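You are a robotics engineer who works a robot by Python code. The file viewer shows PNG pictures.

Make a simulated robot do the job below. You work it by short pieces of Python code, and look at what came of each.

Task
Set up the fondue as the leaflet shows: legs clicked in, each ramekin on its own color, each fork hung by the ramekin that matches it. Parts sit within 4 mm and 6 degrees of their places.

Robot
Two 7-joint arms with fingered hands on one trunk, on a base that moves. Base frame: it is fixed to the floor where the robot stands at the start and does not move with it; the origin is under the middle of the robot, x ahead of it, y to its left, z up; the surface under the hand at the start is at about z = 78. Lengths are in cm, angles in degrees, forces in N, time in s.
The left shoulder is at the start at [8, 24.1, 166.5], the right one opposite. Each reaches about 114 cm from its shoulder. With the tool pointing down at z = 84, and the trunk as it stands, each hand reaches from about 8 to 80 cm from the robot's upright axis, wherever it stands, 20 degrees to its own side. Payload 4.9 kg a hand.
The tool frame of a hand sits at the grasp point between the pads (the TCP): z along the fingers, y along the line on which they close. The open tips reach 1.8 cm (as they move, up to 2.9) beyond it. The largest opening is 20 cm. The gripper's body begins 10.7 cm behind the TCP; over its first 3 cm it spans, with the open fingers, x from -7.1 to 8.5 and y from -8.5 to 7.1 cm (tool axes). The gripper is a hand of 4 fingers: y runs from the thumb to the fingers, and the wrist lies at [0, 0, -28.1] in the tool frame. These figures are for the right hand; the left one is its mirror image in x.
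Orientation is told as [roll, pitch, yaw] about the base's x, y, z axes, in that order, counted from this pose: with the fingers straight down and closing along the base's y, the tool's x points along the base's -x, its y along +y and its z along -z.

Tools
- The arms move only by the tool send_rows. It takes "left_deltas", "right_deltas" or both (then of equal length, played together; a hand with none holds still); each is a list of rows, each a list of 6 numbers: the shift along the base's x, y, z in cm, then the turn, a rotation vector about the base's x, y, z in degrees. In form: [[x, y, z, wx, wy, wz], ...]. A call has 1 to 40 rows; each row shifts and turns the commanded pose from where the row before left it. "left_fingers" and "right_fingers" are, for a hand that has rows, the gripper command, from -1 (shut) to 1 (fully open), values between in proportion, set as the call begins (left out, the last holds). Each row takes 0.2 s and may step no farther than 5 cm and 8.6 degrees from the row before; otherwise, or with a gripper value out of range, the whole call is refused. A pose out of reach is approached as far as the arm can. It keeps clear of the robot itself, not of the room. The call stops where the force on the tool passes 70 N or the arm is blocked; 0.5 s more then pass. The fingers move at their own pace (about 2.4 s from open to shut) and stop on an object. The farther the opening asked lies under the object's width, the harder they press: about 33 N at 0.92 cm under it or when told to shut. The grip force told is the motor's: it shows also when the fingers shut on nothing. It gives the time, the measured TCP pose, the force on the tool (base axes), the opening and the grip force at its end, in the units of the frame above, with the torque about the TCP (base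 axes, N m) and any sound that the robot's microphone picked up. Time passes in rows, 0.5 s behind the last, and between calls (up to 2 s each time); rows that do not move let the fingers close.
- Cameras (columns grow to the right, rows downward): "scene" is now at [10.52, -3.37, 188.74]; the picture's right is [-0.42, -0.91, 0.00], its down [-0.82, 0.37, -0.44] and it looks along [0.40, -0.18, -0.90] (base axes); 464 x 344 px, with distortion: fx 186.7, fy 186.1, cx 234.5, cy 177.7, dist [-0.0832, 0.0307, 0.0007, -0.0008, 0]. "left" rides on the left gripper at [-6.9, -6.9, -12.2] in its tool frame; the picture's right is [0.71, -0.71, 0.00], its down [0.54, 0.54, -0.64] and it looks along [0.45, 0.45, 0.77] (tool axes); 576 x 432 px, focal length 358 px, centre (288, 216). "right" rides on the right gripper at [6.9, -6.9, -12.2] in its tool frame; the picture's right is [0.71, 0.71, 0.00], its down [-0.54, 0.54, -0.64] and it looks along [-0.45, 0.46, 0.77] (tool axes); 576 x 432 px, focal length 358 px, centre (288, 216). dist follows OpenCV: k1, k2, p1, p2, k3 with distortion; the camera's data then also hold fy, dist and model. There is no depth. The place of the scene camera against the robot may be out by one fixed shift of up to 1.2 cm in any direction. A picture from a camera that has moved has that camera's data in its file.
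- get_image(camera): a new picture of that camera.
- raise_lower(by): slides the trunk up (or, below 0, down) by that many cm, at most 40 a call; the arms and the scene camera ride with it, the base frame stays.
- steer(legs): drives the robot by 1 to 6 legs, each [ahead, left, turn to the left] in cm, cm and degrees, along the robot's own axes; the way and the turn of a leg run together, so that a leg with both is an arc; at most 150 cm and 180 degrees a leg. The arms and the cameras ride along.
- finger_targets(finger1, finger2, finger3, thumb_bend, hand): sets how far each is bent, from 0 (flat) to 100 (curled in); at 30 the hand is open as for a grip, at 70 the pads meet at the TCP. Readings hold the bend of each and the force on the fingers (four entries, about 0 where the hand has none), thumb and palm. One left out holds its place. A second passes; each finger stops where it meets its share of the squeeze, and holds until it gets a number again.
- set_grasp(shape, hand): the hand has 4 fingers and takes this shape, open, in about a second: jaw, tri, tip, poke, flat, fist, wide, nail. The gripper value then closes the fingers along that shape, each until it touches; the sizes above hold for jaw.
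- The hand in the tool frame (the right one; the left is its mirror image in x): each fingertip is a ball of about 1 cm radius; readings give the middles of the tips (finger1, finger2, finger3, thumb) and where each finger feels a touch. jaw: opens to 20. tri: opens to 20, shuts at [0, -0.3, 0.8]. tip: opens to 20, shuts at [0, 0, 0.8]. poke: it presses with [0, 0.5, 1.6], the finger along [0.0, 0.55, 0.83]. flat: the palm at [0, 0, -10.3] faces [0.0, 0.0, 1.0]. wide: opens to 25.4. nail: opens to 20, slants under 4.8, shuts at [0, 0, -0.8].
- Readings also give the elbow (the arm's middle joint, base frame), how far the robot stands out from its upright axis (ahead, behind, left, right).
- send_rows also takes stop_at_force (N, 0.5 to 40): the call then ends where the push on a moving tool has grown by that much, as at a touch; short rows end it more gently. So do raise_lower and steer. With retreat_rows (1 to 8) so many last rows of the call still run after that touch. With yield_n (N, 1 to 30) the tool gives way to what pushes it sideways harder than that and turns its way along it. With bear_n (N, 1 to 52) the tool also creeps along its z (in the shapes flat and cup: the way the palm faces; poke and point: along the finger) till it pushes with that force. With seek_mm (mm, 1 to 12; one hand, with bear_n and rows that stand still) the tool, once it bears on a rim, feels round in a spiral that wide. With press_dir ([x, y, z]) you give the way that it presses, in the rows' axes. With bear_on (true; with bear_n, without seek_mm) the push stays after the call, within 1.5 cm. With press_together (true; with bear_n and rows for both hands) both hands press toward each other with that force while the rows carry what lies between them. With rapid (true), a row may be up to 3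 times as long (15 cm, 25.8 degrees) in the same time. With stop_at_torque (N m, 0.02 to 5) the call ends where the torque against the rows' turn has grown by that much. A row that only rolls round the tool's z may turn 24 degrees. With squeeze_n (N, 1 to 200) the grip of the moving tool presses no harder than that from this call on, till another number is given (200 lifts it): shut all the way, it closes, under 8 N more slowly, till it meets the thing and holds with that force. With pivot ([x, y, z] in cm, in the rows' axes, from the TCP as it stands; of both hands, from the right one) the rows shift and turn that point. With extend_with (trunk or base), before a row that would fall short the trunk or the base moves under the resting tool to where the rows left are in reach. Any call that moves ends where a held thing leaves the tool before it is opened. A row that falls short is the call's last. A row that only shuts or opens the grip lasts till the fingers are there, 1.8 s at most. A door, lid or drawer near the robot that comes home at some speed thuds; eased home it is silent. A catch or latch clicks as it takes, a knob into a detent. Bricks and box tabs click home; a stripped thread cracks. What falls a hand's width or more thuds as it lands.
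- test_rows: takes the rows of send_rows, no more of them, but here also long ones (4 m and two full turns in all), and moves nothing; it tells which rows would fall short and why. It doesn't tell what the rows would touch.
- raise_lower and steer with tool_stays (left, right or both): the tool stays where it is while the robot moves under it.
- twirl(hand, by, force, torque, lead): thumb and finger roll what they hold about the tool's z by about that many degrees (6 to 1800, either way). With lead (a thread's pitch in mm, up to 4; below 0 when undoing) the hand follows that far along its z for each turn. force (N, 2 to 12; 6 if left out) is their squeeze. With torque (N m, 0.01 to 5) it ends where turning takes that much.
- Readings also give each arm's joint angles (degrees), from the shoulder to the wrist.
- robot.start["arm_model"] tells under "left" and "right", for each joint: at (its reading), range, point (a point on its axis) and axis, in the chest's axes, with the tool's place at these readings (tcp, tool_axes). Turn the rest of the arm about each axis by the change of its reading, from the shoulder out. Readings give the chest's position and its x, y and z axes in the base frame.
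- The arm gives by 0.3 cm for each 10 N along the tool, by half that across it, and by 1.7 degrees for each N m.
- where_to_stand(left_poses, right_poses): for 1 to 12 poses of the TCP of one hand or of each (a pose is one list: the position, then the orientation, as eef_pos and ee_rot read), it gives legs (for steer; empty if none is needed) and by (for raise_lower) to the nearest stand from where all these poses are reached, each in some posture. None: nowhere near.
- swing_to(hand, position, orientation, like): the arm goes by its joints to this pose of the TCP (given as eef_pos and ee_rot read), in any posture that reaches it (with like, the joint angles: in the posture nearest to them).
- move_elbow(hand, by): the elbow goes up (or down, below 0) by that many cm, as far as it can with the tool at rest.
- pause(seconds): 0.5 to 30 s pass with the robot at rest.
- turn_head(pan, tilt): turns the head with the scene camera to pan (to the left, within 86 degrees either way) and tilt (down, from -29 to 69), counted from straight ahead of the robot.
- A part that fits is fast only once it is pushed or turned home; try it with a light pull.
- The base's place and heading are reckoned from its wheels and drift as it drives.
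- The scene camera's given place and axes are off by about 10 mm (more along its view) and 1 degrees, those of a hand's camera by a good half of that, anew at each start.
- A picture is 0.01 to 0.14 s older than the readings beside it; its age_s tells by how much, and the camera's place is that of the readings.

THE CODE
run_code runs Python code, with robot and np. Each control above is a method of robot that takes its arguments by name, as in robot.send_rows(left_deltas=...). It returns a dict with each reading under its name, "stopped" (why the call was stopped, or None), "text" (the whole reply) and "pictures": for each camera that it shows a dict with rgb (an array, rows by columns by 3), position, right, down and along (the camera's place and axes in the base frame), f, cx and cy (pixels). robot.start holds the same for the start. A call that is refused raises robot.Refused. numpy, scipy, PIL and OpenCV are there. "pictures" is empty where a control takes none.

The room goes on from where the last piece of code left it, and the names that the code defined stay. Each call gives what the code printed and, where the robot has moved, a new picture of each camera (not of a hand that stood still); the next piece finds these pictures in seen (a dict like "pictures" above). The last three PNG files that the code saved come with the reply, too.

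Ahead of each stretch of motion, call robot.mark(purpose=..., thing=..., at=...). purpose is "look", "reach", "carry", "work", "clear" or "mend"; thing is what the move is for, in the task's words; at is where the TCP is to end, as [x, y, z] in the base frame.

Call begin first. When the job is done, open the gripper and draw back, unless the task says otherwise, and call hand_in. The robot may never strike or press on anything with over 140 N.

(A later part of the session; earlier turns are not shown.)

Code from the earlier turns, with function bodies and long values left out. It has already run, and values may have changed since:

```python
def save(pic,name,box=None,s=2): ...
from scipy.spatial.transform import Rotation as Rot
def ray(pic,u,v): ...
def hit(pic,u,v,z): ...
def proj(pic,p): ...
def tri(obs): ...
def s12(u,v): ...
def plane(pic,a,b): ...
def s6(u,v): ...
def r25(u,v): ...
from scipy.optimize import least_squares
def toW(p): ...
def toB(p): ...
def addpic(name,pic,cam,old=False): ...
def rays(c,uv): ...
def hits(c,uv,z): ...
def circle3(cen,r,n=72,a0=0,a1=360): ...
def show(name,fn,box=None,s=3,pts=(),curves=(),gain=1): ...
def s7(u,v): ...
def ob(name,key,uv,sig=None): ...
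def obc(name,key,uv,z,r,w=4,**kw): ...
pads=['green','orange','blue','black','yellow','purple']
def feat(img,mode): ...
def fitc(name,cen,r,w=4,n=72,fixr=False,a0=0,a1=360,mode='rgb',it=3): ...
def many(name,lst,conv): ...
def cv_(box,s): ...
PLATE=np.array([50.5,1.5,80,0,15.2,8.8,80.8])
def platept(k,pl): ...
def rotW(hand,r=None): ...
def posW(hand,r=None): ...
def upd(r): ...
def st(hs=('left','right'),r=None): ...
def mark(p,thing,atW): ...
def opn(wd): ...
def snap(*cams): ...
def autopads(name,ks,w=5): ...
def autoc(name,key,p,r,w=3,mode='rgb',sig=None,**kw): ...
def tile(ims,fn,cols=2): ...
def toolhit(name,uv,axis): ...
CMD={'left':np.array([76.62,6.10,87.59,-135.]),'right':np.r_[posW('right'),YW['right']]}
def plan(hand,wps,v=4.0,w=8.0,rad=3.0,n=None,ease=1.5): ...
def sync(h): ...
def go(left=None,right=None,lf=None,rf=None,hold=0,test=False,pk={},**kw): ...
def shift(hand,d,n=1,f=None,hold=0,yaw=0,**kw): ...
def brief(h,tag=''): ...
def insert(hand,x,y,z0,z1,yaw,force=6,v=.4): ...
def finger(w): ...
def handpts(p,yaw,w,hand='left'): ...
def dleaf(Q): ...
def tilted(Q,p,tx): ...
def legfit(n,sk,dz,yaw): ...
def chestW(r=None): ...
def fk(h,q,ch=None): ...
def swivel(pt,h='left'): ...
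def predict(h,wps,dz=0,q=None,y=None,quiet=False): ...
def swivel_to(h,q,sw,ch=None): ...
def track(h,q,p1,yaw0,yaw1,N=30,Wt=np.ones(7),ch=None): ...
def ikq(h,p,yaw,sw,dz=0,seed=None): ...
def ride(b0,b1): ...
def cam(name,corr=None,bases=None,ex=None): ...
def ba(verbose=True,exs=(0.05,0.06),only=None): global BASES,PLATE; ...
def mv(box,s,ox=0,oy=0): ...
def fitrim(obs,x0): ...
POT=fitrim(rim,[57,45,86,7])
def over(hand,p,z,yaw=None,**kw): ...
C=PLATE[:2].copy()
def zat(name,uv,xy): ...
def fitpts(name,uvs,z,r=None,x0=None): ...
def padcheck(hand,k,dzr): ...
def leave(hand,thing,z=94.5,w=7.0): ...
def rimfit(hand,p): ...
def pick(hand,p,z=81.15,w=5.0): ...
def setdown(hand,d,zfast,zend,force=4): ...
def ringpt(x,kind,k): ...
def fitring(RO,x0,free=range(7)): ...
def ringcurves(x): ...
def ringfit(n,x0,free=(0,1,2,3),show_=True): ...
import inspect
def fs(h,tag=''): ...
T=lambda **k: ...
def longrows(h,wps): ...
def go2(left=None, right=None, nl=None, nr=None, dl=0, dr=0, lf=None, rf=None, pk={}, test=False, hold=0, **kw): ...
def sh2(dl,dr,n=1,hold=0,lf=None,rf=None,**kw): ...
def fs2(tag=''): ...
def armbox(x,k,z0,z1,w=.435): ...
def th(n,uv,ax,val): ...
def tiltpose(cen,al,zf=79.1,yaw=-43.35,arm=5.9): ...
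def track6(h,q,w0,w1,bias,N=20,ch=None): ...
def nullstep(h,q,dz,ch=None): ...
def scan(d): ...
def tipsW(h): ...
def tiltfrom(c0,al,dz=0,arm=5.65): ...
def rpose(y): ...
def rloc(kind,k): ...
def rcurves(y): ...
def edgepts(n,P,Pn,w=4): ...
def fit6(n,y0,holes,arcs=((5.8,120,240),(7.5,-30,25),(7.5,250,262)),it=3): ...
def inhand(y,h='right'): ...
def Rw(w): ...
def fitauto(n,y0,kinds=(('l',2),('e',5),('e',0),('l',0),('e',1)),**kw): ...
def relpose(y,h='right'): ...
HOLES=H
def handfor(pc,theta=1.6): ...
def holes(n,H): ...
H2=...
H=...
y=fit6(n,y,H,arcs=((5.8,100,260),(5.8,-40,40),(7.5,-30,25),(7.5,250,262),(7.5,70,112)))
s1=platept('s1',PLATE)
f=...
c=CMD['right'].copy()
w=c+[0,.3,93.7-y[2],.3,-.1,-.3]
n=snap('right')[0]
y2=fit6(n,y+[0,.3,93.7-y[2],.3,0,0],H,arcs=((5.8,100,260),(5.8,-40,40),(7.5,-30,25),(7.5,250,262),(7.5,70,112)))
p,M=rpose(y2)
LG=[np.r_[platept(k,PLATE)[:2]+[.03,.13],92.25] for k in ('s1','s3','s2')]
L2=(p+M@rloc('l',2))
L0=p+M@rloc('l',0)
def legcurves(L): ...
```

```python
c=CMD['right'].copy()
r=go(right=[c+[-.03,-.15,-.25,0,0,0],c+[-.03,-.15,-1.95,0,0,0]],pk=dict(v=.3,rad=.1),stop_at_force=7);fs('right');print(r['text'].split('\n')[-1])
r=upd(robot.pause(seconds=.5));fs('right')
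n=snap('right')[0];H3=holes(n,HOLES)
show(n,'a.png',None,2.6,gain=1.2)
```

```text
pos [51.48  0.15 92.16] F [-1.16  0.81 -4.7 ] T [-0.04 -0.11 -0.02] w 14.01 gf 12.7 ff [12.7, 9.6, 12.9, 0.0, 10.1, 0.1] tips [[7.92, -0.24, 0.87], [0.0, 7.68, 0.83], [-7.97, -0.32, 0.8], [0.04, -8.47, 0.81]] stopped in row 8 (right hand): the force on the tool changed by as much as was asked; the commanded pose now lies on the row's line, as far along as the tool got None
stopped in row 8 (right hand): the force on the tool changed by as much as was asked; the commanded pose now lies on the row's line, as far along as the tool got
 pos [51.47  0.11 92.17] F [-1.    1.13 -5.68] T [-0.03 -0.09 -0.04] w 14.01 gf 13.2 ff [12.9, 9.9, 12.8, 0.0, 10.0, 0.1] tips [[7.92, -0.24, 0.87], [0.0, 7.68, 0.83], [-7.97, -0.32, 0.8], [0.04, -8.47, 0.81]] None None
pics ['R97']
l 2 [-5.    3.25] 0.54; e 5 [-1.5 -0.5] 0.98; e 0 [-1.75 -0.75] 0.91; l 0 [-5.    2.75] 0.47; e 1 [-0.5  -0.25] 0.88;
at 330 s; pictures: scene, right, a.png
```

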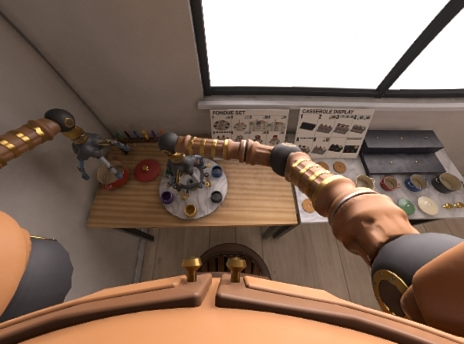

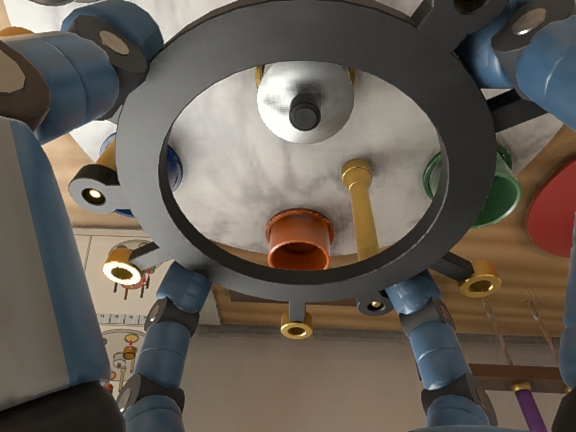

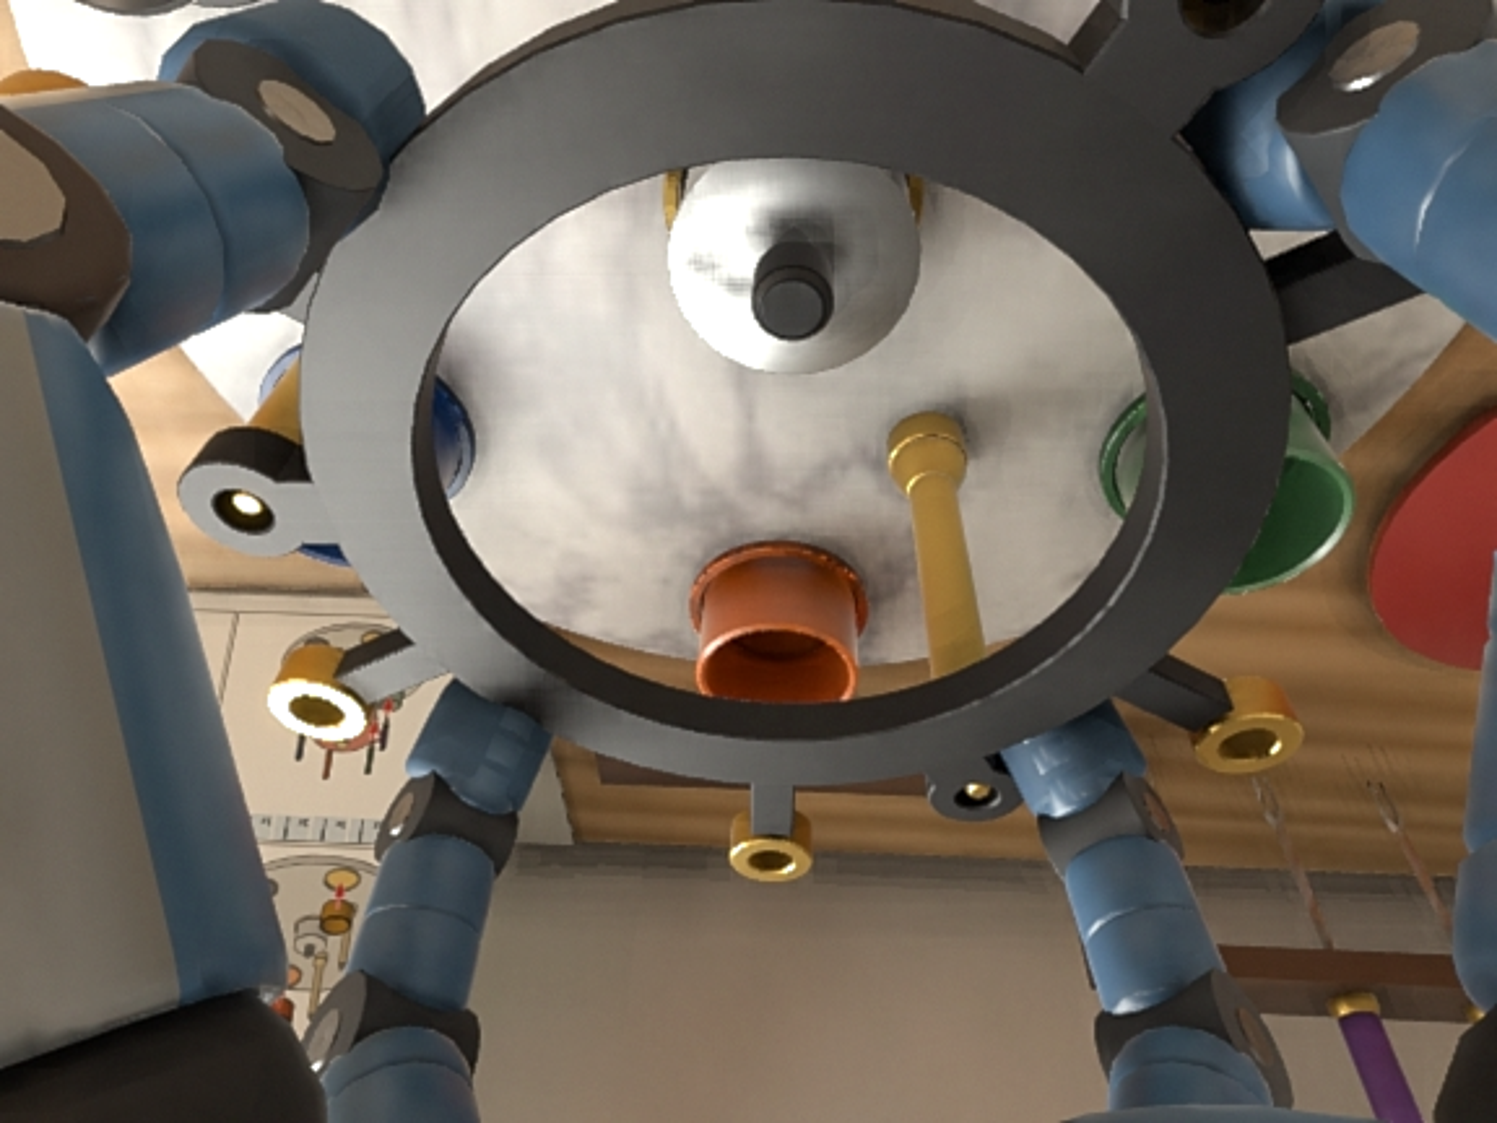

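```python
r=shift('right',[.03,-.03,-.22],1,hold=2);fs('right','seated')
mark('clear','ring',[50,-32,104])
r=shift('right',[-.3,0,0],2,f=opn(16.6),yaw=1,squeeze_n=200);fs('right','open')
if max(r['right_finger forces'])<1.5:
    c=CMD['right'].copy()
    r=go(right=[(c[0],c[1],95.6,c[3],c[4],c[5])],pk=dict(v=1.5));fs('right','up')
ns=snap('right','left');show(ns[0],'a.png',None,2.6,gain=1.15)
show(ns[1],'b.png',None,2.4,curves=[circle3(POT[:3],POT[3],100)],gain=1.3)
```

```text
seated pos [51.48  0.1  92.12] F [-0.99  0.47 -1.58] T [-0.06 -0.15 -0.15] w 13.97 gf 13.2 ff [12.3, 10.0, 12.6, 0.0, 9.9, 0.0] tips [[7.92, -0.24, 0.87], [0.0, 7.68, 0.83], [-7.98, -0.23, 0.76], [0.04, -8.47, 0.81]] None None
open pos [51.31  0.08 91.98] F [-0.19 -0.5   0.3 ] T [ 0.02 -0.04  0.01] w 14.74 gf 0.0 ff [0.0, 0.0, 0.1, 0.1, 0.0, 0.1] tips [[8.27, -0.3, 0.82], [-0.11, 8.19, 0.81], [-8.38, -0.2, 0.77], [-0.01, -8.93, 0.83]] None None
up pos [51.32 -0.03 95.63] F [-0.64  0.19 -0.3 ] T [0.01 0.02 0.02] w 16.73 gf 0.1 ff [0.0, 0.0, 0.0, 0.1, 0.0, 0.0] tips [[9.21, 0.01, 0.92], [-0.01, 9.31, 0.76], [-9.31, -0.01, 0.82], [0.05, -9.32, 0.73]] None None
pics ['R98', 'L98']
at 333 s; pictures: scene, right, a.png, b.png
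```

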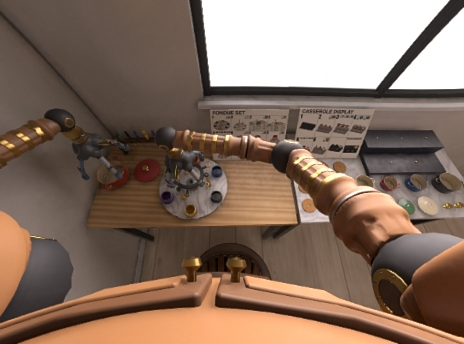

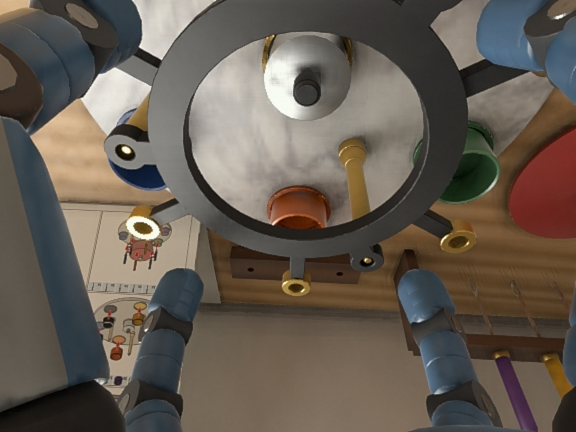

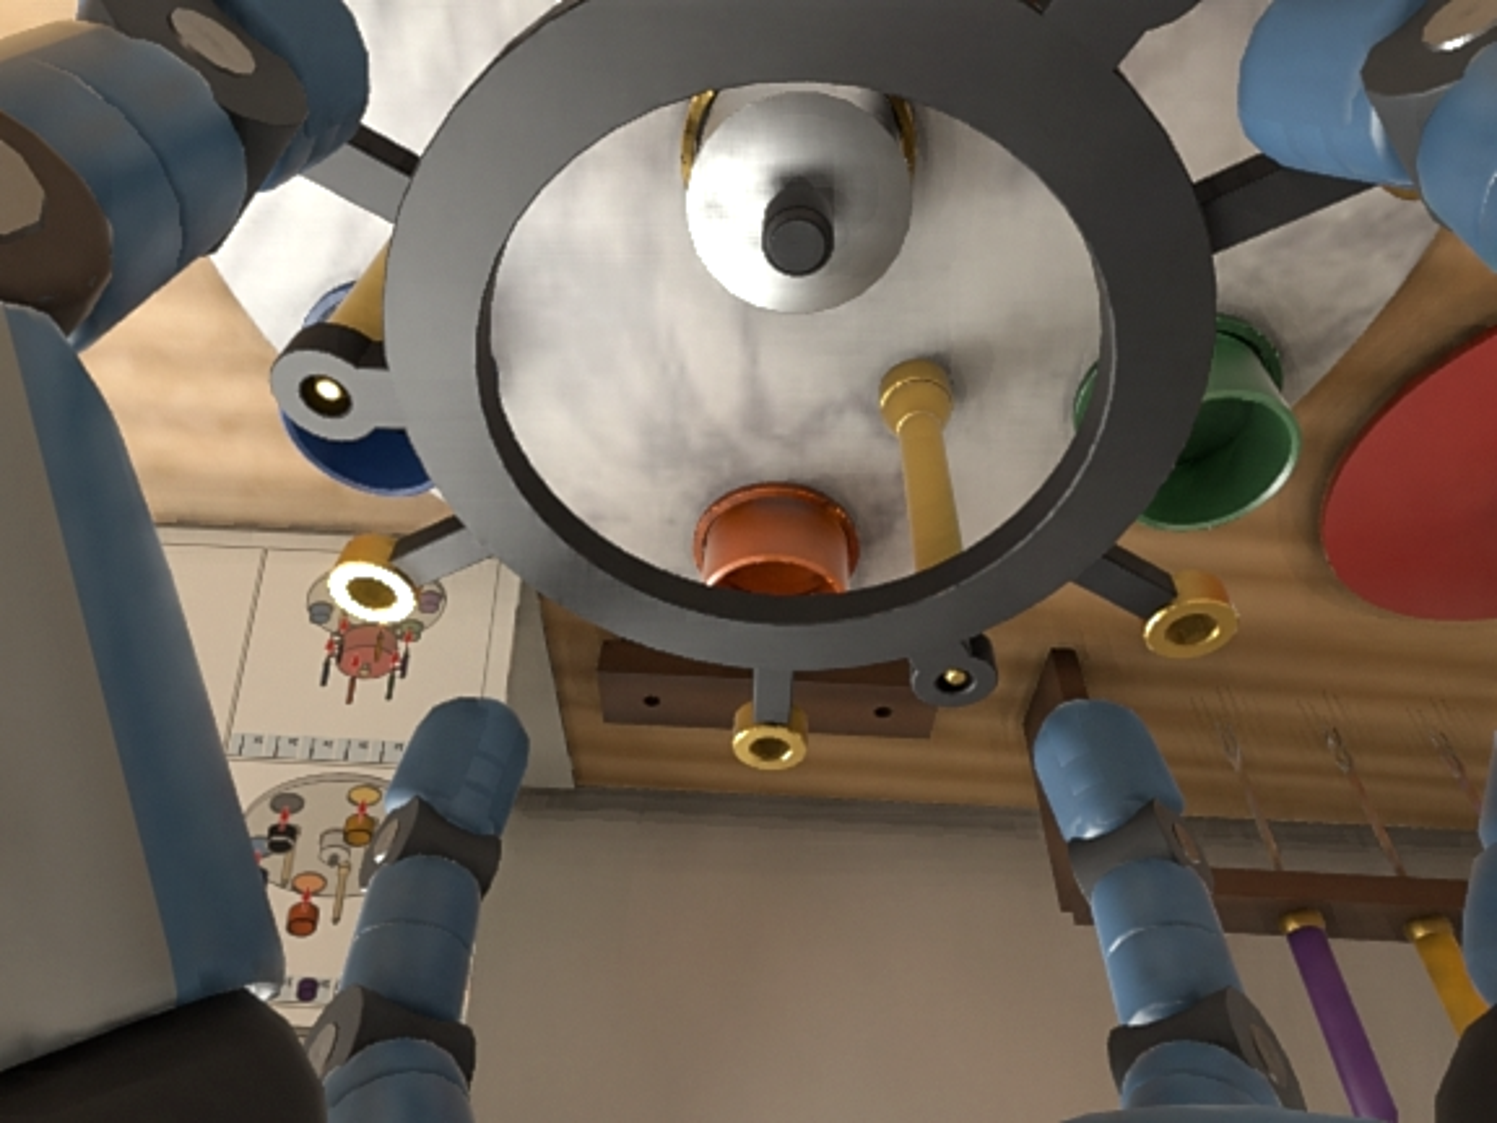

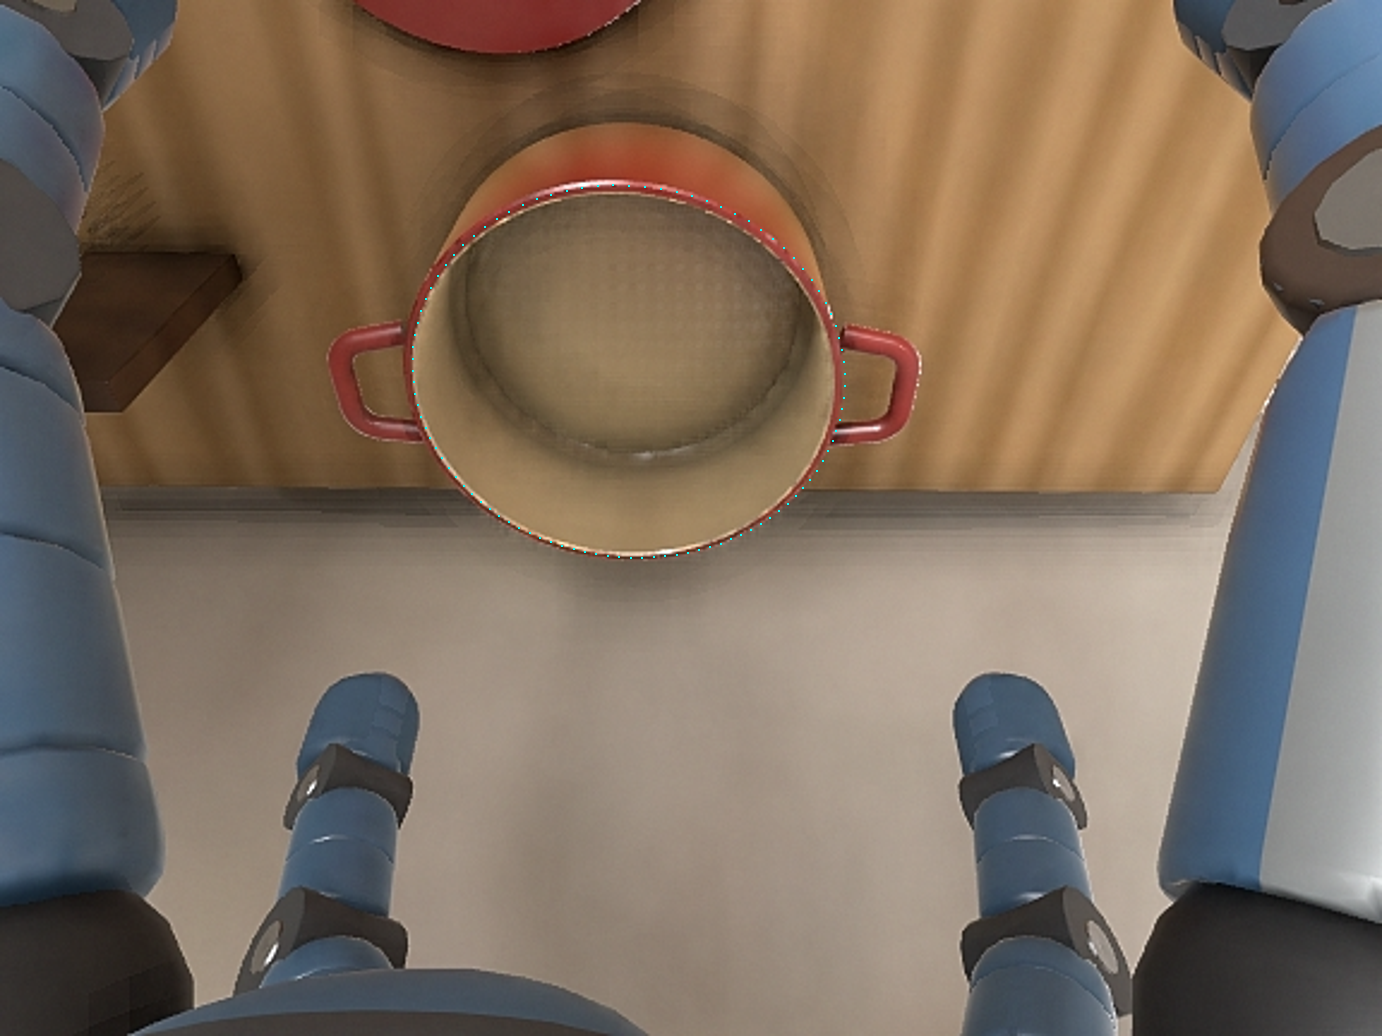

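```python
H=[('l',2,np.array((326,395))/2.6-.5),('e',5,np.array((372,591))/2.6-.5),('e',0,np.array((769,746))/2.6-.5),('l',0,np.array((953.5,681))/2.6-.5),('e',1,np.array((1191,628))/2.6-.5)]
yR=fit6('R98',np.r_[C[:2],92.1,1.6,0,0],H,arcs=((5.8,100,260),(5.8,-60,60),(7.5,-40,25),(7.5,235,262),(7.5,70,112)))
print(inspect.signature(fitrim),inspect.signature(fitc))
n='L98';c=cam(n)
def fitcircle(n,p0,r0,angs,w=3,free=(0,1,3),it=3,quiet=False):
    x=np.r_[p0,r0].astype(float);c=cam(n);a=np.radians(np.array(angs,float));D=np.c_[np.cos(a),np.sin(a),0*a];free=list(free)
    for _ in range(it):
        E=edgepts(n,x[:3]+D*x[3],x[:3]+D*x[3]*1.01,w);UV=np.array([e[0] for e in E]);NV=np.array([e[1] for e in E])
        def f(v):
            z=x.copy();z[free]=v;return ((proj(c,z[:3]+D*z[3])-UV)*NV).sum(1)
        s=least_squares(f,x[free],loss='soft_l1',f_scale=.4);x[free]=s.x
    if not quiet: print(n,'circle',x,'rms',np.sqrt((s.fun**2).mean()).round(2))
    return x
pin=fitcircle(n,[56.35,46.0,85.5],7.3,range(0,360,6),w=2)
hl=hits(c,np.array([(341,378),(908,378),(400,335),(420,432),(845,337),(835,433)])/2.4-.5,84.5);print(hl)
m1=(hl[2]+hl[3])/2;m2=(hl[4]+hl[5])/2;print('axis',np.degrees(np.arctan2(*(m1-m2)[[1,0]])),(m1+m2)/2)
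print('table left edge',hits(c,np.array([(200,486),(1100,491)])/2.4,78.05))
show(n,'a.png',(120,40,400,250),5,curves=[circle3(pin[:3],pin[3],120),circle3(pin[:3],7.7,120),circle3(np.r_[pin[:2],78.05],7.0,120)],gain=1.3)
Rp=[(51.3,-1,99.5,-38),(50.5,-16,103,0),(50,-32,104,45)]
Lp=[(56.3,46.0,90,-42.2),(56.3,46.0,83,-42.2)]
go2(Lp,Rp,test=True);q=predict('left',Lp+[(56,42,101,-45),(51.2,0,101,-133.4),(51.2,0,97,-133.4)])
```

```text
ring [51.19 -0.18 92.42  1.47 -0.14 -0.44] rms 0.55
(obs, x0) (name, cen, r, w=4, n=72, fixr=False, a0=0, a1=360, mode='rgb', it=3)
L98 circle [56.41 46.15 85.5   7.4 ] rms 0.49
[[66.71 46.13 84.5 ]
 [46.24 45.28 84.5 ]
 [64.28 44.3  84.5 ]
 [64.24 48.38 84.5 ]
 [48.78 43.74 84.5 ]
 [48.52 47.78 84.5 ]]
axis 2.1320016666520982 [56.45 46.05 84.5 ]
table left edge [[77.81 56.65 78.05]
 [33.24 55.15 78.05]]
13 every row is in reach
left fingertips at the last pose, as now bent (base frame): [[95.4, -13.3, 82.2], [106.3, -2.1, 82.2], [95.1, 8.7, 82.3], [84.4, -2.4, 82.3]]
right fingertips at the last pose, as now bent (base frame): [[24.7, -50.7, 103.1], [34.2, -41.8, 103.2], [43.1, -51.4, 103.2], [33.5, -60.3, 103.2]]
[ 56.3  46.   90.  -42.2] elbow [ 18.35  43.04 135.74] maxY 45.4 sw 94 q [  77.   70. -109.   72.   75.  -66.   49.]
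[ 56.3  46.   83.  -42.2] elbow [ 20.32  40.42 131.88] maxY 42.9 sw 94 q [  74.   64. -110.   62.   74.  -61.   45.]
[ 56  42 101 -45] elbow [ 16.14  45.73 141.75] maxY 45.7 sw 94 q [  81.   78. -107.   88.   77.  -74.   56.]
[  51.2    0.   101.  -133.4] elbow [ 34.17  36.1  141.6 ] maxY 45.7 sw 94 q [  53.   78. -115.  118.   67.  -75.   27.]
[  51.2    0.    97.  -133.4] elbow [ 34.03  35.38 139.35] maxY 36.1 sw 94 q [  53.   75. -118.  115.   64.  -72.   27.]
at 333 s; pictures: scene, a.png
```

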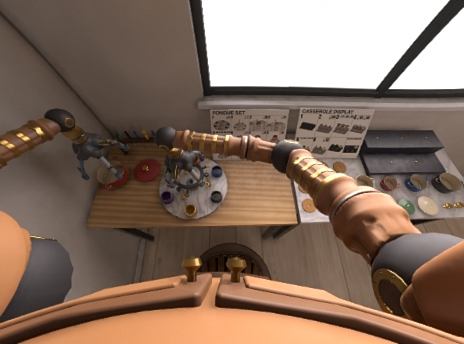

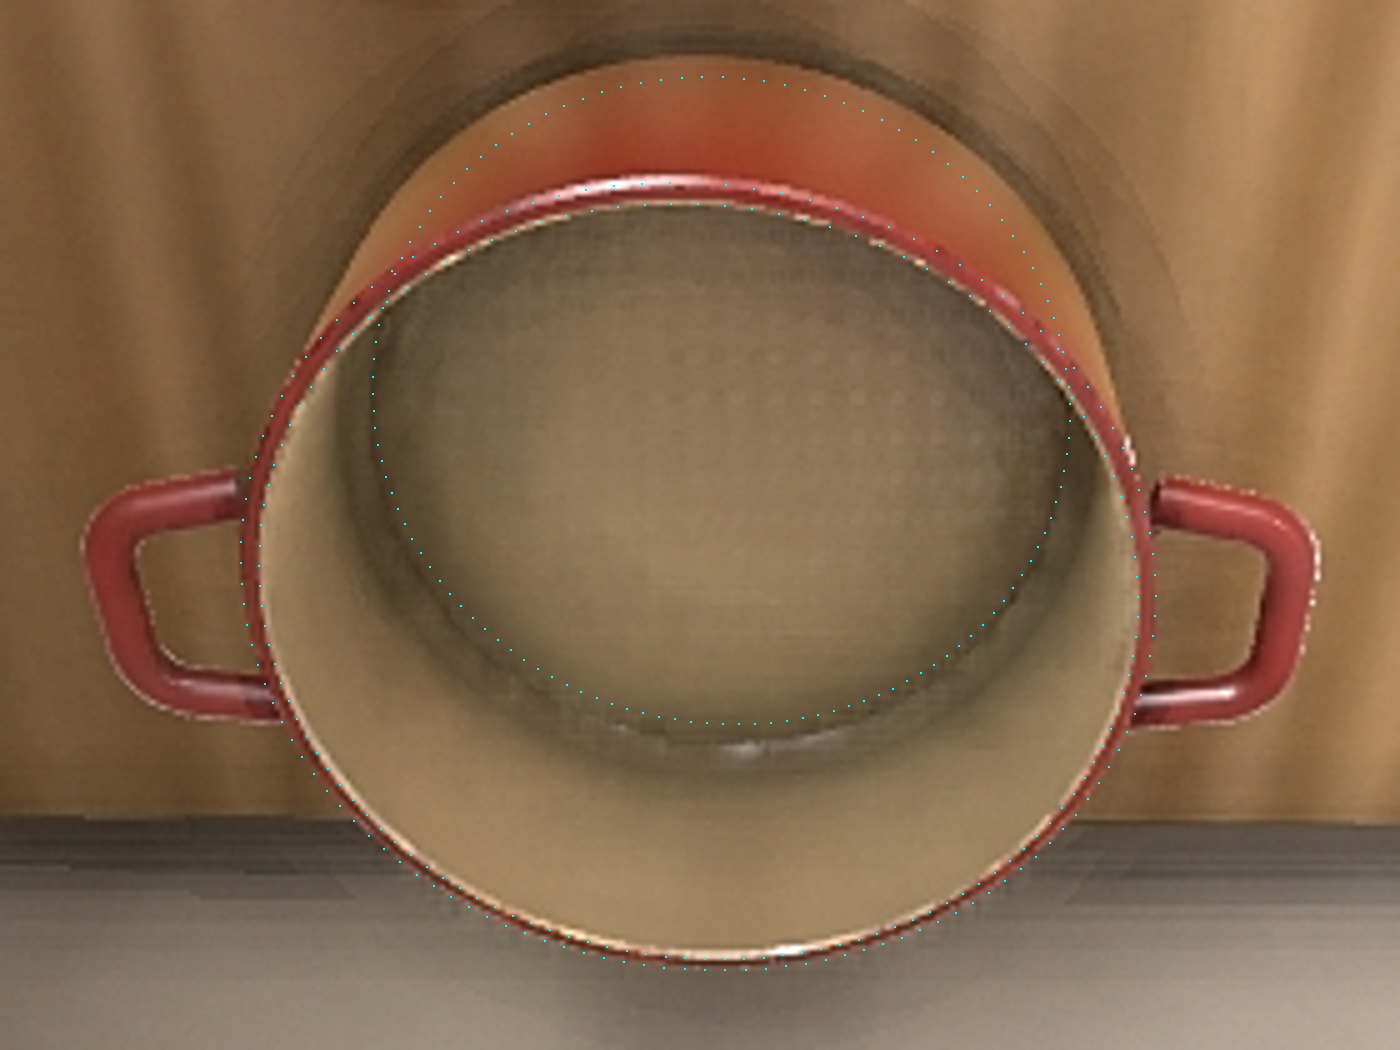

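```python
mark('reach','pot',[56.4,46.05,83])
Lp=[(56.2,44.5,92.5,-42.7),(56.3,45.85,88.5,-42.7)]
r=go2(Lp,Rp,nl=10,nr=16,lf=opn(17.0),rf=1);print(r['stopped'],[l for l in r['text'].split('\n') if 'reach' in l]);brief('left');brief('right')
ns=snap('left','right');pin=fitcircle(ns[0],pin[:3],7.35,list(range(200,340,4))+list(range(60,120,4)),w=3);print(pin[:2]-posW('left')[:2])
show(ns[0],'a.png',None,2.4,curves=[circle3(pin[:3],pin[3],120)],gain=1.3);show(ns[1],'b.png',None,2.6,curves=rcurves(yR))
```

```text
None []
 t 337.2 [56.48 45.8  88.48] F [ 0.15 -0.14  0.1 ] w 16.83 elbowY 41.8  []
 t 337.2 [ 50.18 -32.08 104.05] F [0.13 0.29 0.7 ] w 20.03 elbowY -71.7  []
pics ['L99', 'R99']
L99 circle [56.42 45.99 85.5   7.37] rms 1.11
[-0.06  0.19]
at 337 s; pictures: scene, right, left, a.png, b.png
```

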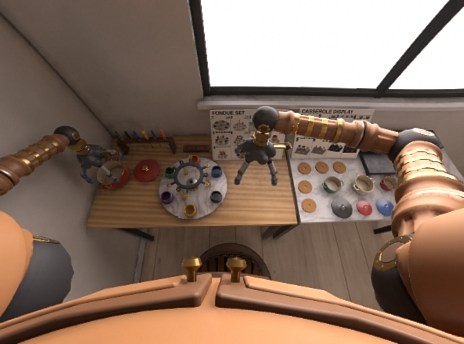

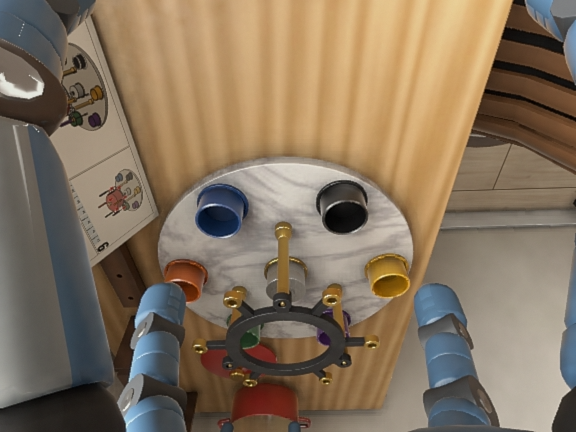

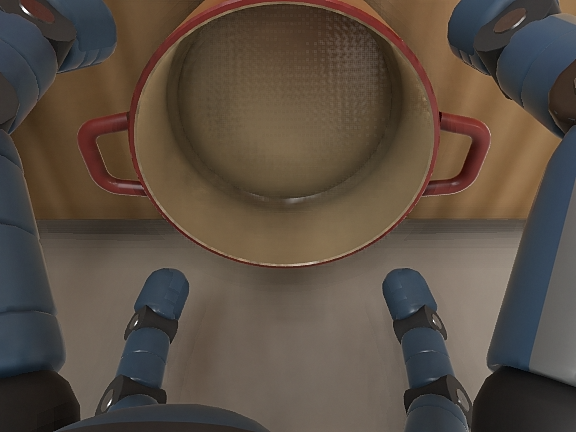

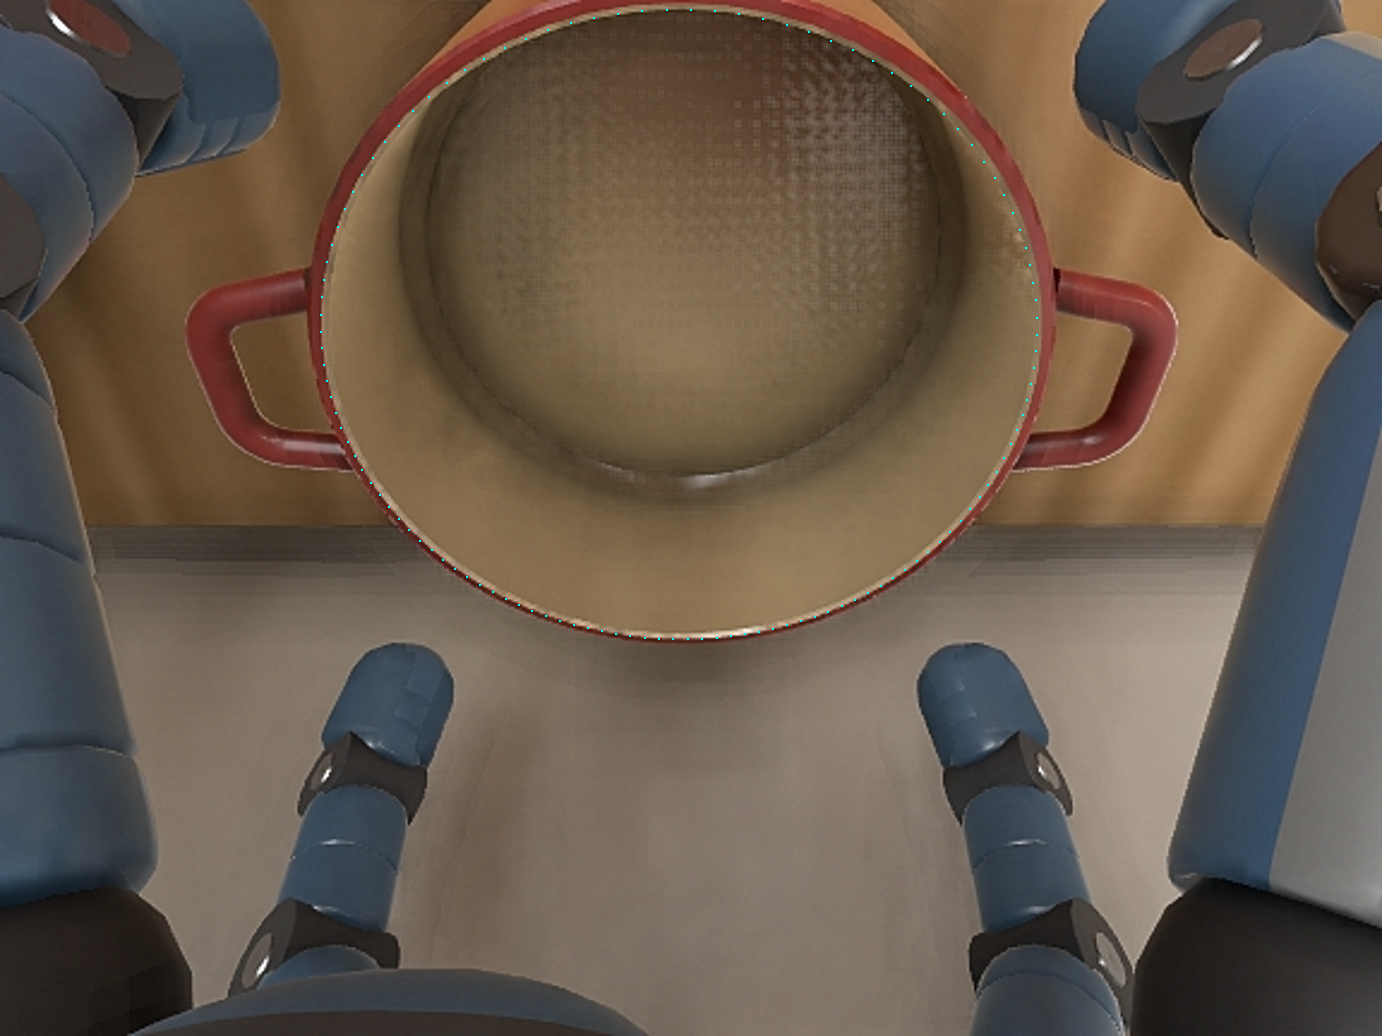

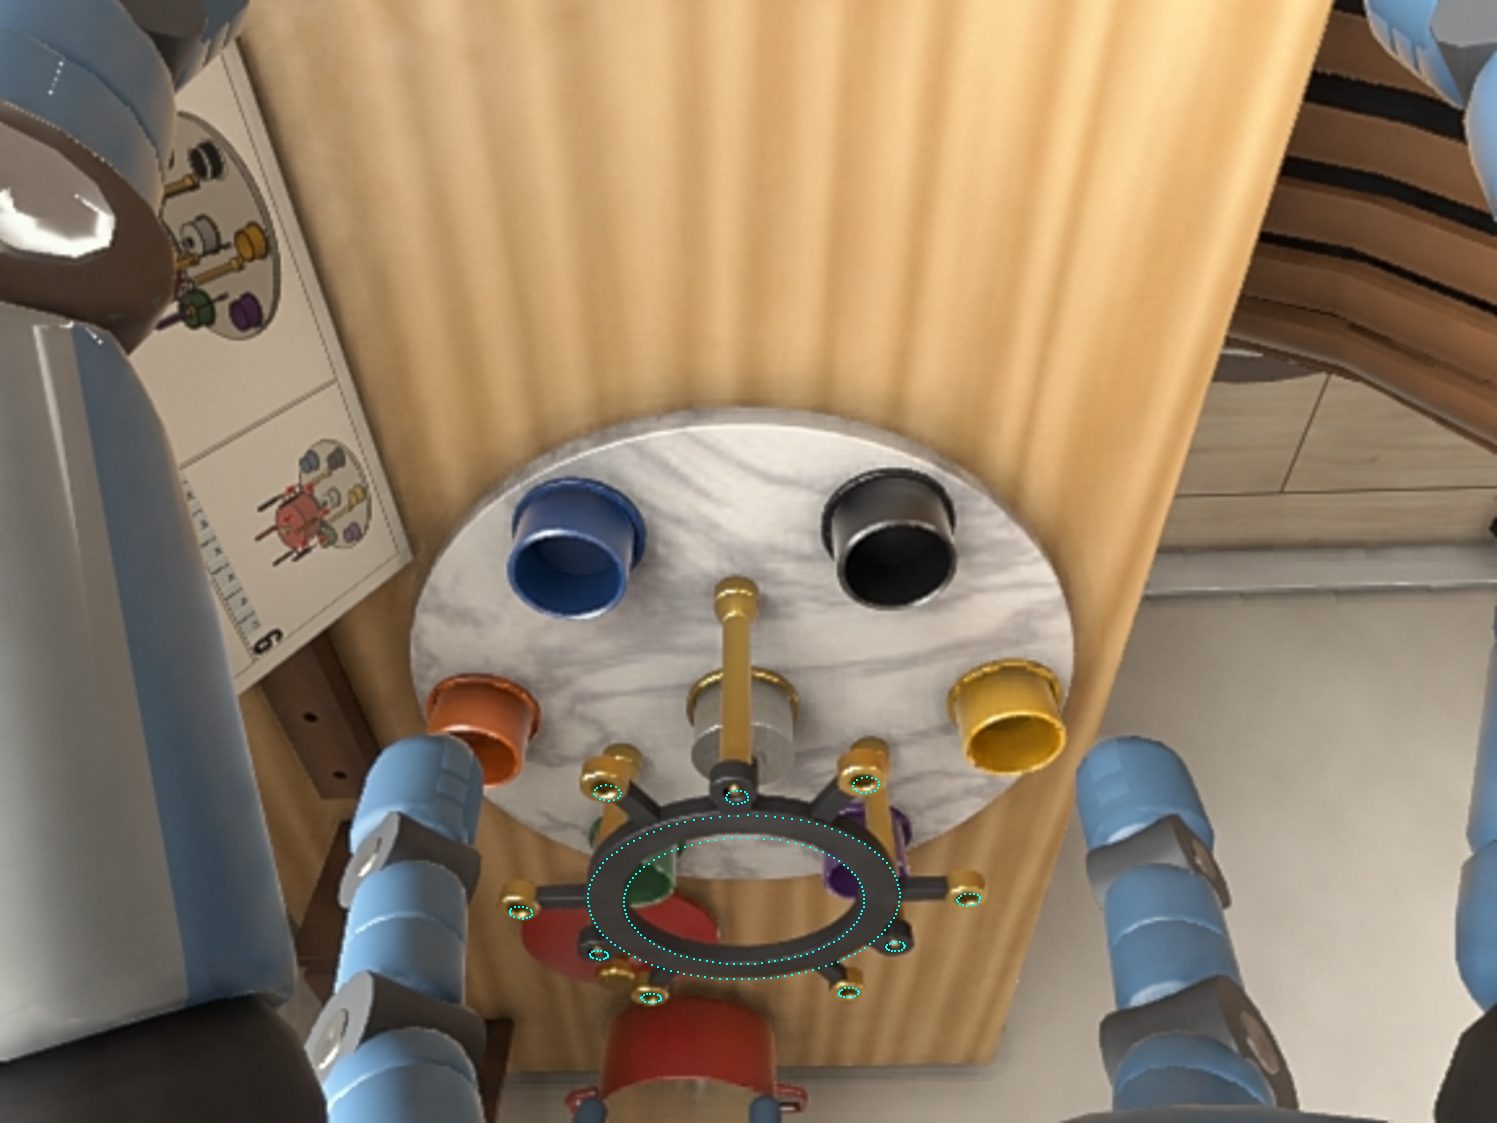

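```python
c=CMD['left'].copy()
r=go(left=[(c[0]-.05,c[1]+.2,87,-42.7),(c[0]-.05,c[1]+.2,83,-42.7)],pk=dict(v=1.6,rad=.5));fs('left','down')
if max(r['left_finger forces'])<2:
    r=shift('left',[0,0,0],1,f=opn(13.5),hold=3,squeeze_n=22);fs('left','grip');print(r.get('left_touch'))
    ff=np.array(r['left_finger forces'])[[0,1,2,4]]
    if ff.min()>8:
        mark('carry','pot',[C[0],C[1],96.5])
        r=shift('left',[0,-.2,1.8],3,hold=3);fs('left','lift');print(r.get('left_touch'))
ns=snap('left','right');show(ns[0],'a.png',None,2.4,gain=1.3);show(ns[1],'b.png',(200,350,340,432),8)
```

```text
down pos [56.29 46.17 83.17] F [-0.13 -0.43  0.2 ] T [ 0.03  0.02 -0.02] w 16.84 gf 0.1 ff [0.1, 0.0, 0.0, 0.0, 0.0, 0.0] tips [[-9.44, 0.01, 0.86], [-0.02, 9.39, 0.82], [9.51, -0.03, 0.72], [-0.02, -9.45, 0.81]] None None
grip pos [56.16 46.37 83.18] F [0.65 1.37 0.1 ] T [ 0.01  0.01 -0.05] w 14.71 gf 21.9 ff [19.7, 19.4, 19.4, 0.1, 16.0, 0.1] tips [[-8.59, -0.04, 0.81], [-0.06, 8.18, 0.76], [8.12, -0.07, 0.78], [0.02, -8.36, 0.91]] None None
[[-7.97, -0.05, 0.85], [-0.09, 7.62, 0.85], [7.42, 0.02, 0.85], [-0.15, -7.82, 0.79]]
lift pos [56.23 46.03 84.8 ] F [  0.07  -0.11 -14.95] T [ 0.02  0.04 -0.03] w 14.71 gf 21.8 ff [21.0, 19.5, 20.1, 0.0, 16.9, 0.0] tips [[-8.64, -0.09, 0.84], [-0.06, 8.18, 0.76], [8.12, -0.07, 0.78], [0.02, -8.36, 0.91]] None None
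[[-7.96, -0.2, 0.73], [-0.08, 7.56, 0.74], [7.45, 0.0, 0.85], [-0.21, -7.88, 0.74]]
pics ['L100', 'R100']
at 342 s; pictures: scene, left, a.png, b.png
```

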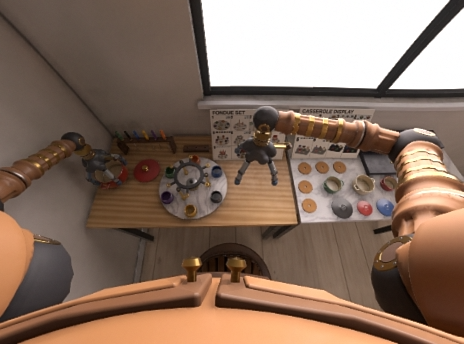

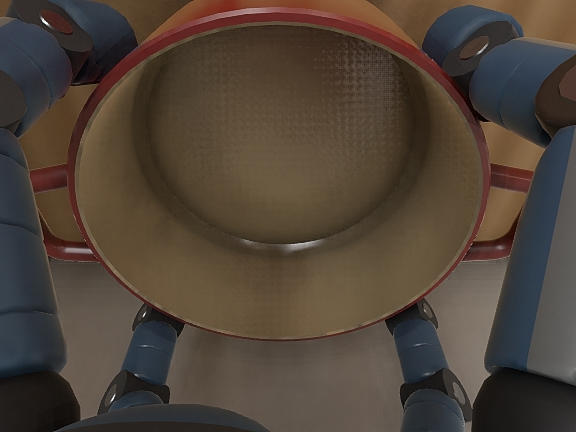

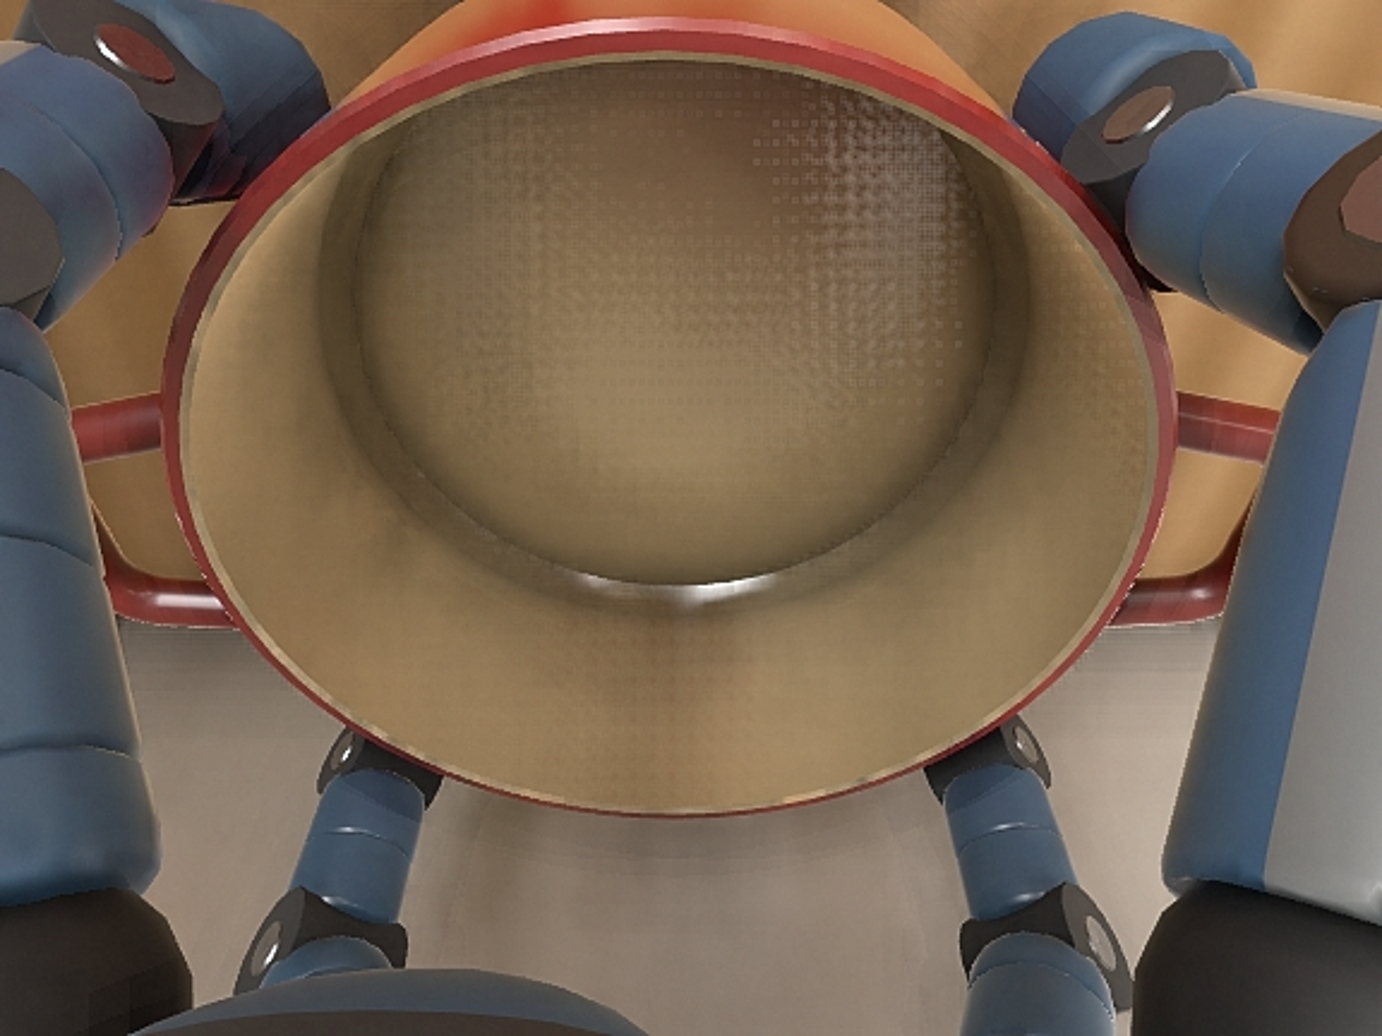

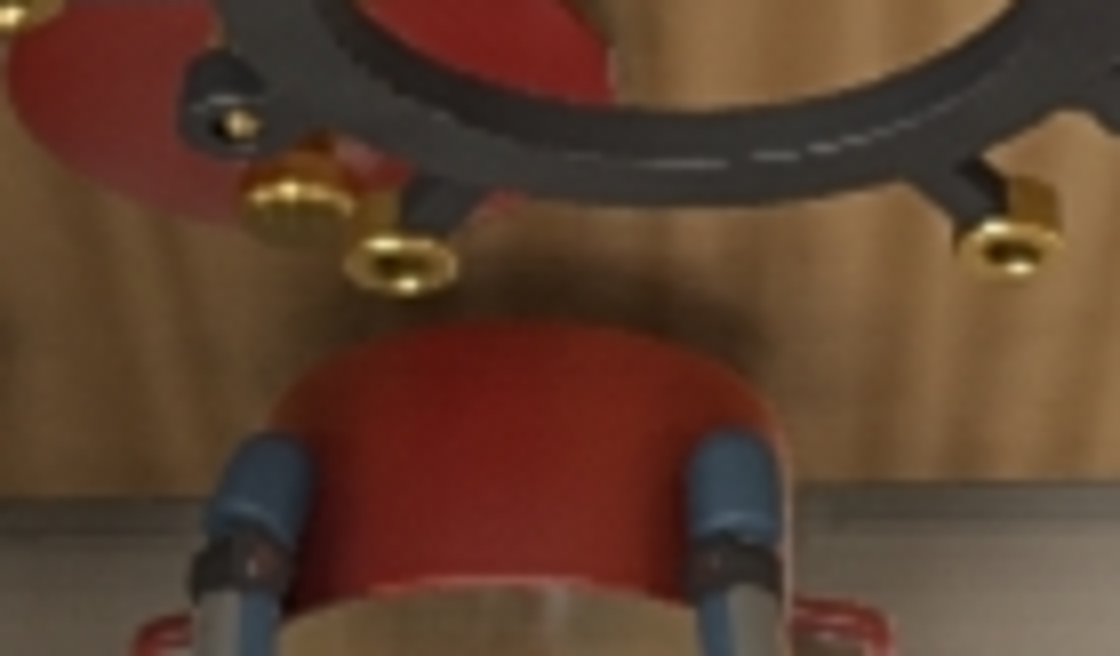

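```python
def fitcirc3(n,x0,angs,w=3,it=4,r0=7.37,prior=.05,quiet=False):
    x=np.array(x0,float);c=cam(n);a=np.radians(np.array(angs,float));D=np.c_[np.cos(a),np.sin(a),0*a]
    P=lambda x,s=1:x[:3]+(D*r0*s)@Rot.from_rotvec([x[3],x[4],0],degrees=True).as_matrix().T
    for _ in range(it):
        E=edgepts(n,P(x),P(x,1.01),w);UV=np.array([e[0] for e in E]);NV=np.array([e[1] for e in E])
        s=least_squares(lambda v:np.r_[((proj(c,P(v))-UV)*NV).sum(1),v[3:]*prior],x,loss='soft_l1',f_scale=.4);x=s.x
    if not quiet: print(n,x,'rms',np.sqrt((s.fun**2).mean()).round(2))
    return x,P(x)
def redin(n,P,Pn,w=6):
    # inner edge of the red rim: steepest rise of redness going outward
    from scipy.ndimage import map_coordinates,gaussian_filter
    c=cam(n);im=c['rgb'].astype(float);red=gaussian_filter((im[...,0]-im[...,1])/(im[...,0]+im[...,1]+10),.6);uv=proj(c,P);nv=proj(c,Pn)-uv;nv/=np.linalg.norm(nv,axis=1)[:,None];t=np.arange(-w,w+.01,.25);out=[]
    for a,b in zip(uv,nv):
        g=np.gradient(map_coordinates(red,[a[1]+t*b[1],a[0]+t*b[0]],order=1));out.append((a+t[g.argmax()]*b,b,g.max()))
    return out
def potfit(n,x0,r0=7.42,w=6,prior=2.0):
    global edgepts
    keep=edgepts;edgepts=redin
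    try: return fitcirc3(n,x0,range(0,360,4),w=w,r0=r0,prior=prior)
    finally: edgepts=keep
for nn,z in (('L98',85.5),('L99',85.5)): potfit(nn,[56.4,46.05,z,0,0])
xp,P=potfit('L100',np.r_[posW('left')+[.25,-.1,2.3],0,0]);print('in hand',xp[:3]-posW('left'))
hl=hits(cam('L100'),np.array([(150,424),(1190,424),(200,604),(1150,602)])/2.4-.5,xp[2]-1.0);print(hl,np.degrees(np.arctan2(*((hl[0]+hl[2])-(hl[1]+hl[3]))[[1,0]])))
show('L100','a.png',None,2.4,curves=[P],gain=1.3)
```

```text
L98 [56.4  46.09 85.5   0.18 -0.11] rms 0.86
L99 [56.36 45.95 85.49  0.08 -0.11] rms 0.65
L100 [56.28 45.72 87.15 -0.07 -0.27] rms 0.27
in hand [ 0.06 -0.31  2.35]
[[64.4  43.92 86.15]
 [48.33 43.41 86.15]
 [64.95 47.9  86.15]
 [47.46 47.31 86.15]] 1.877162796986215
at 342 s; pictures: a.png
```

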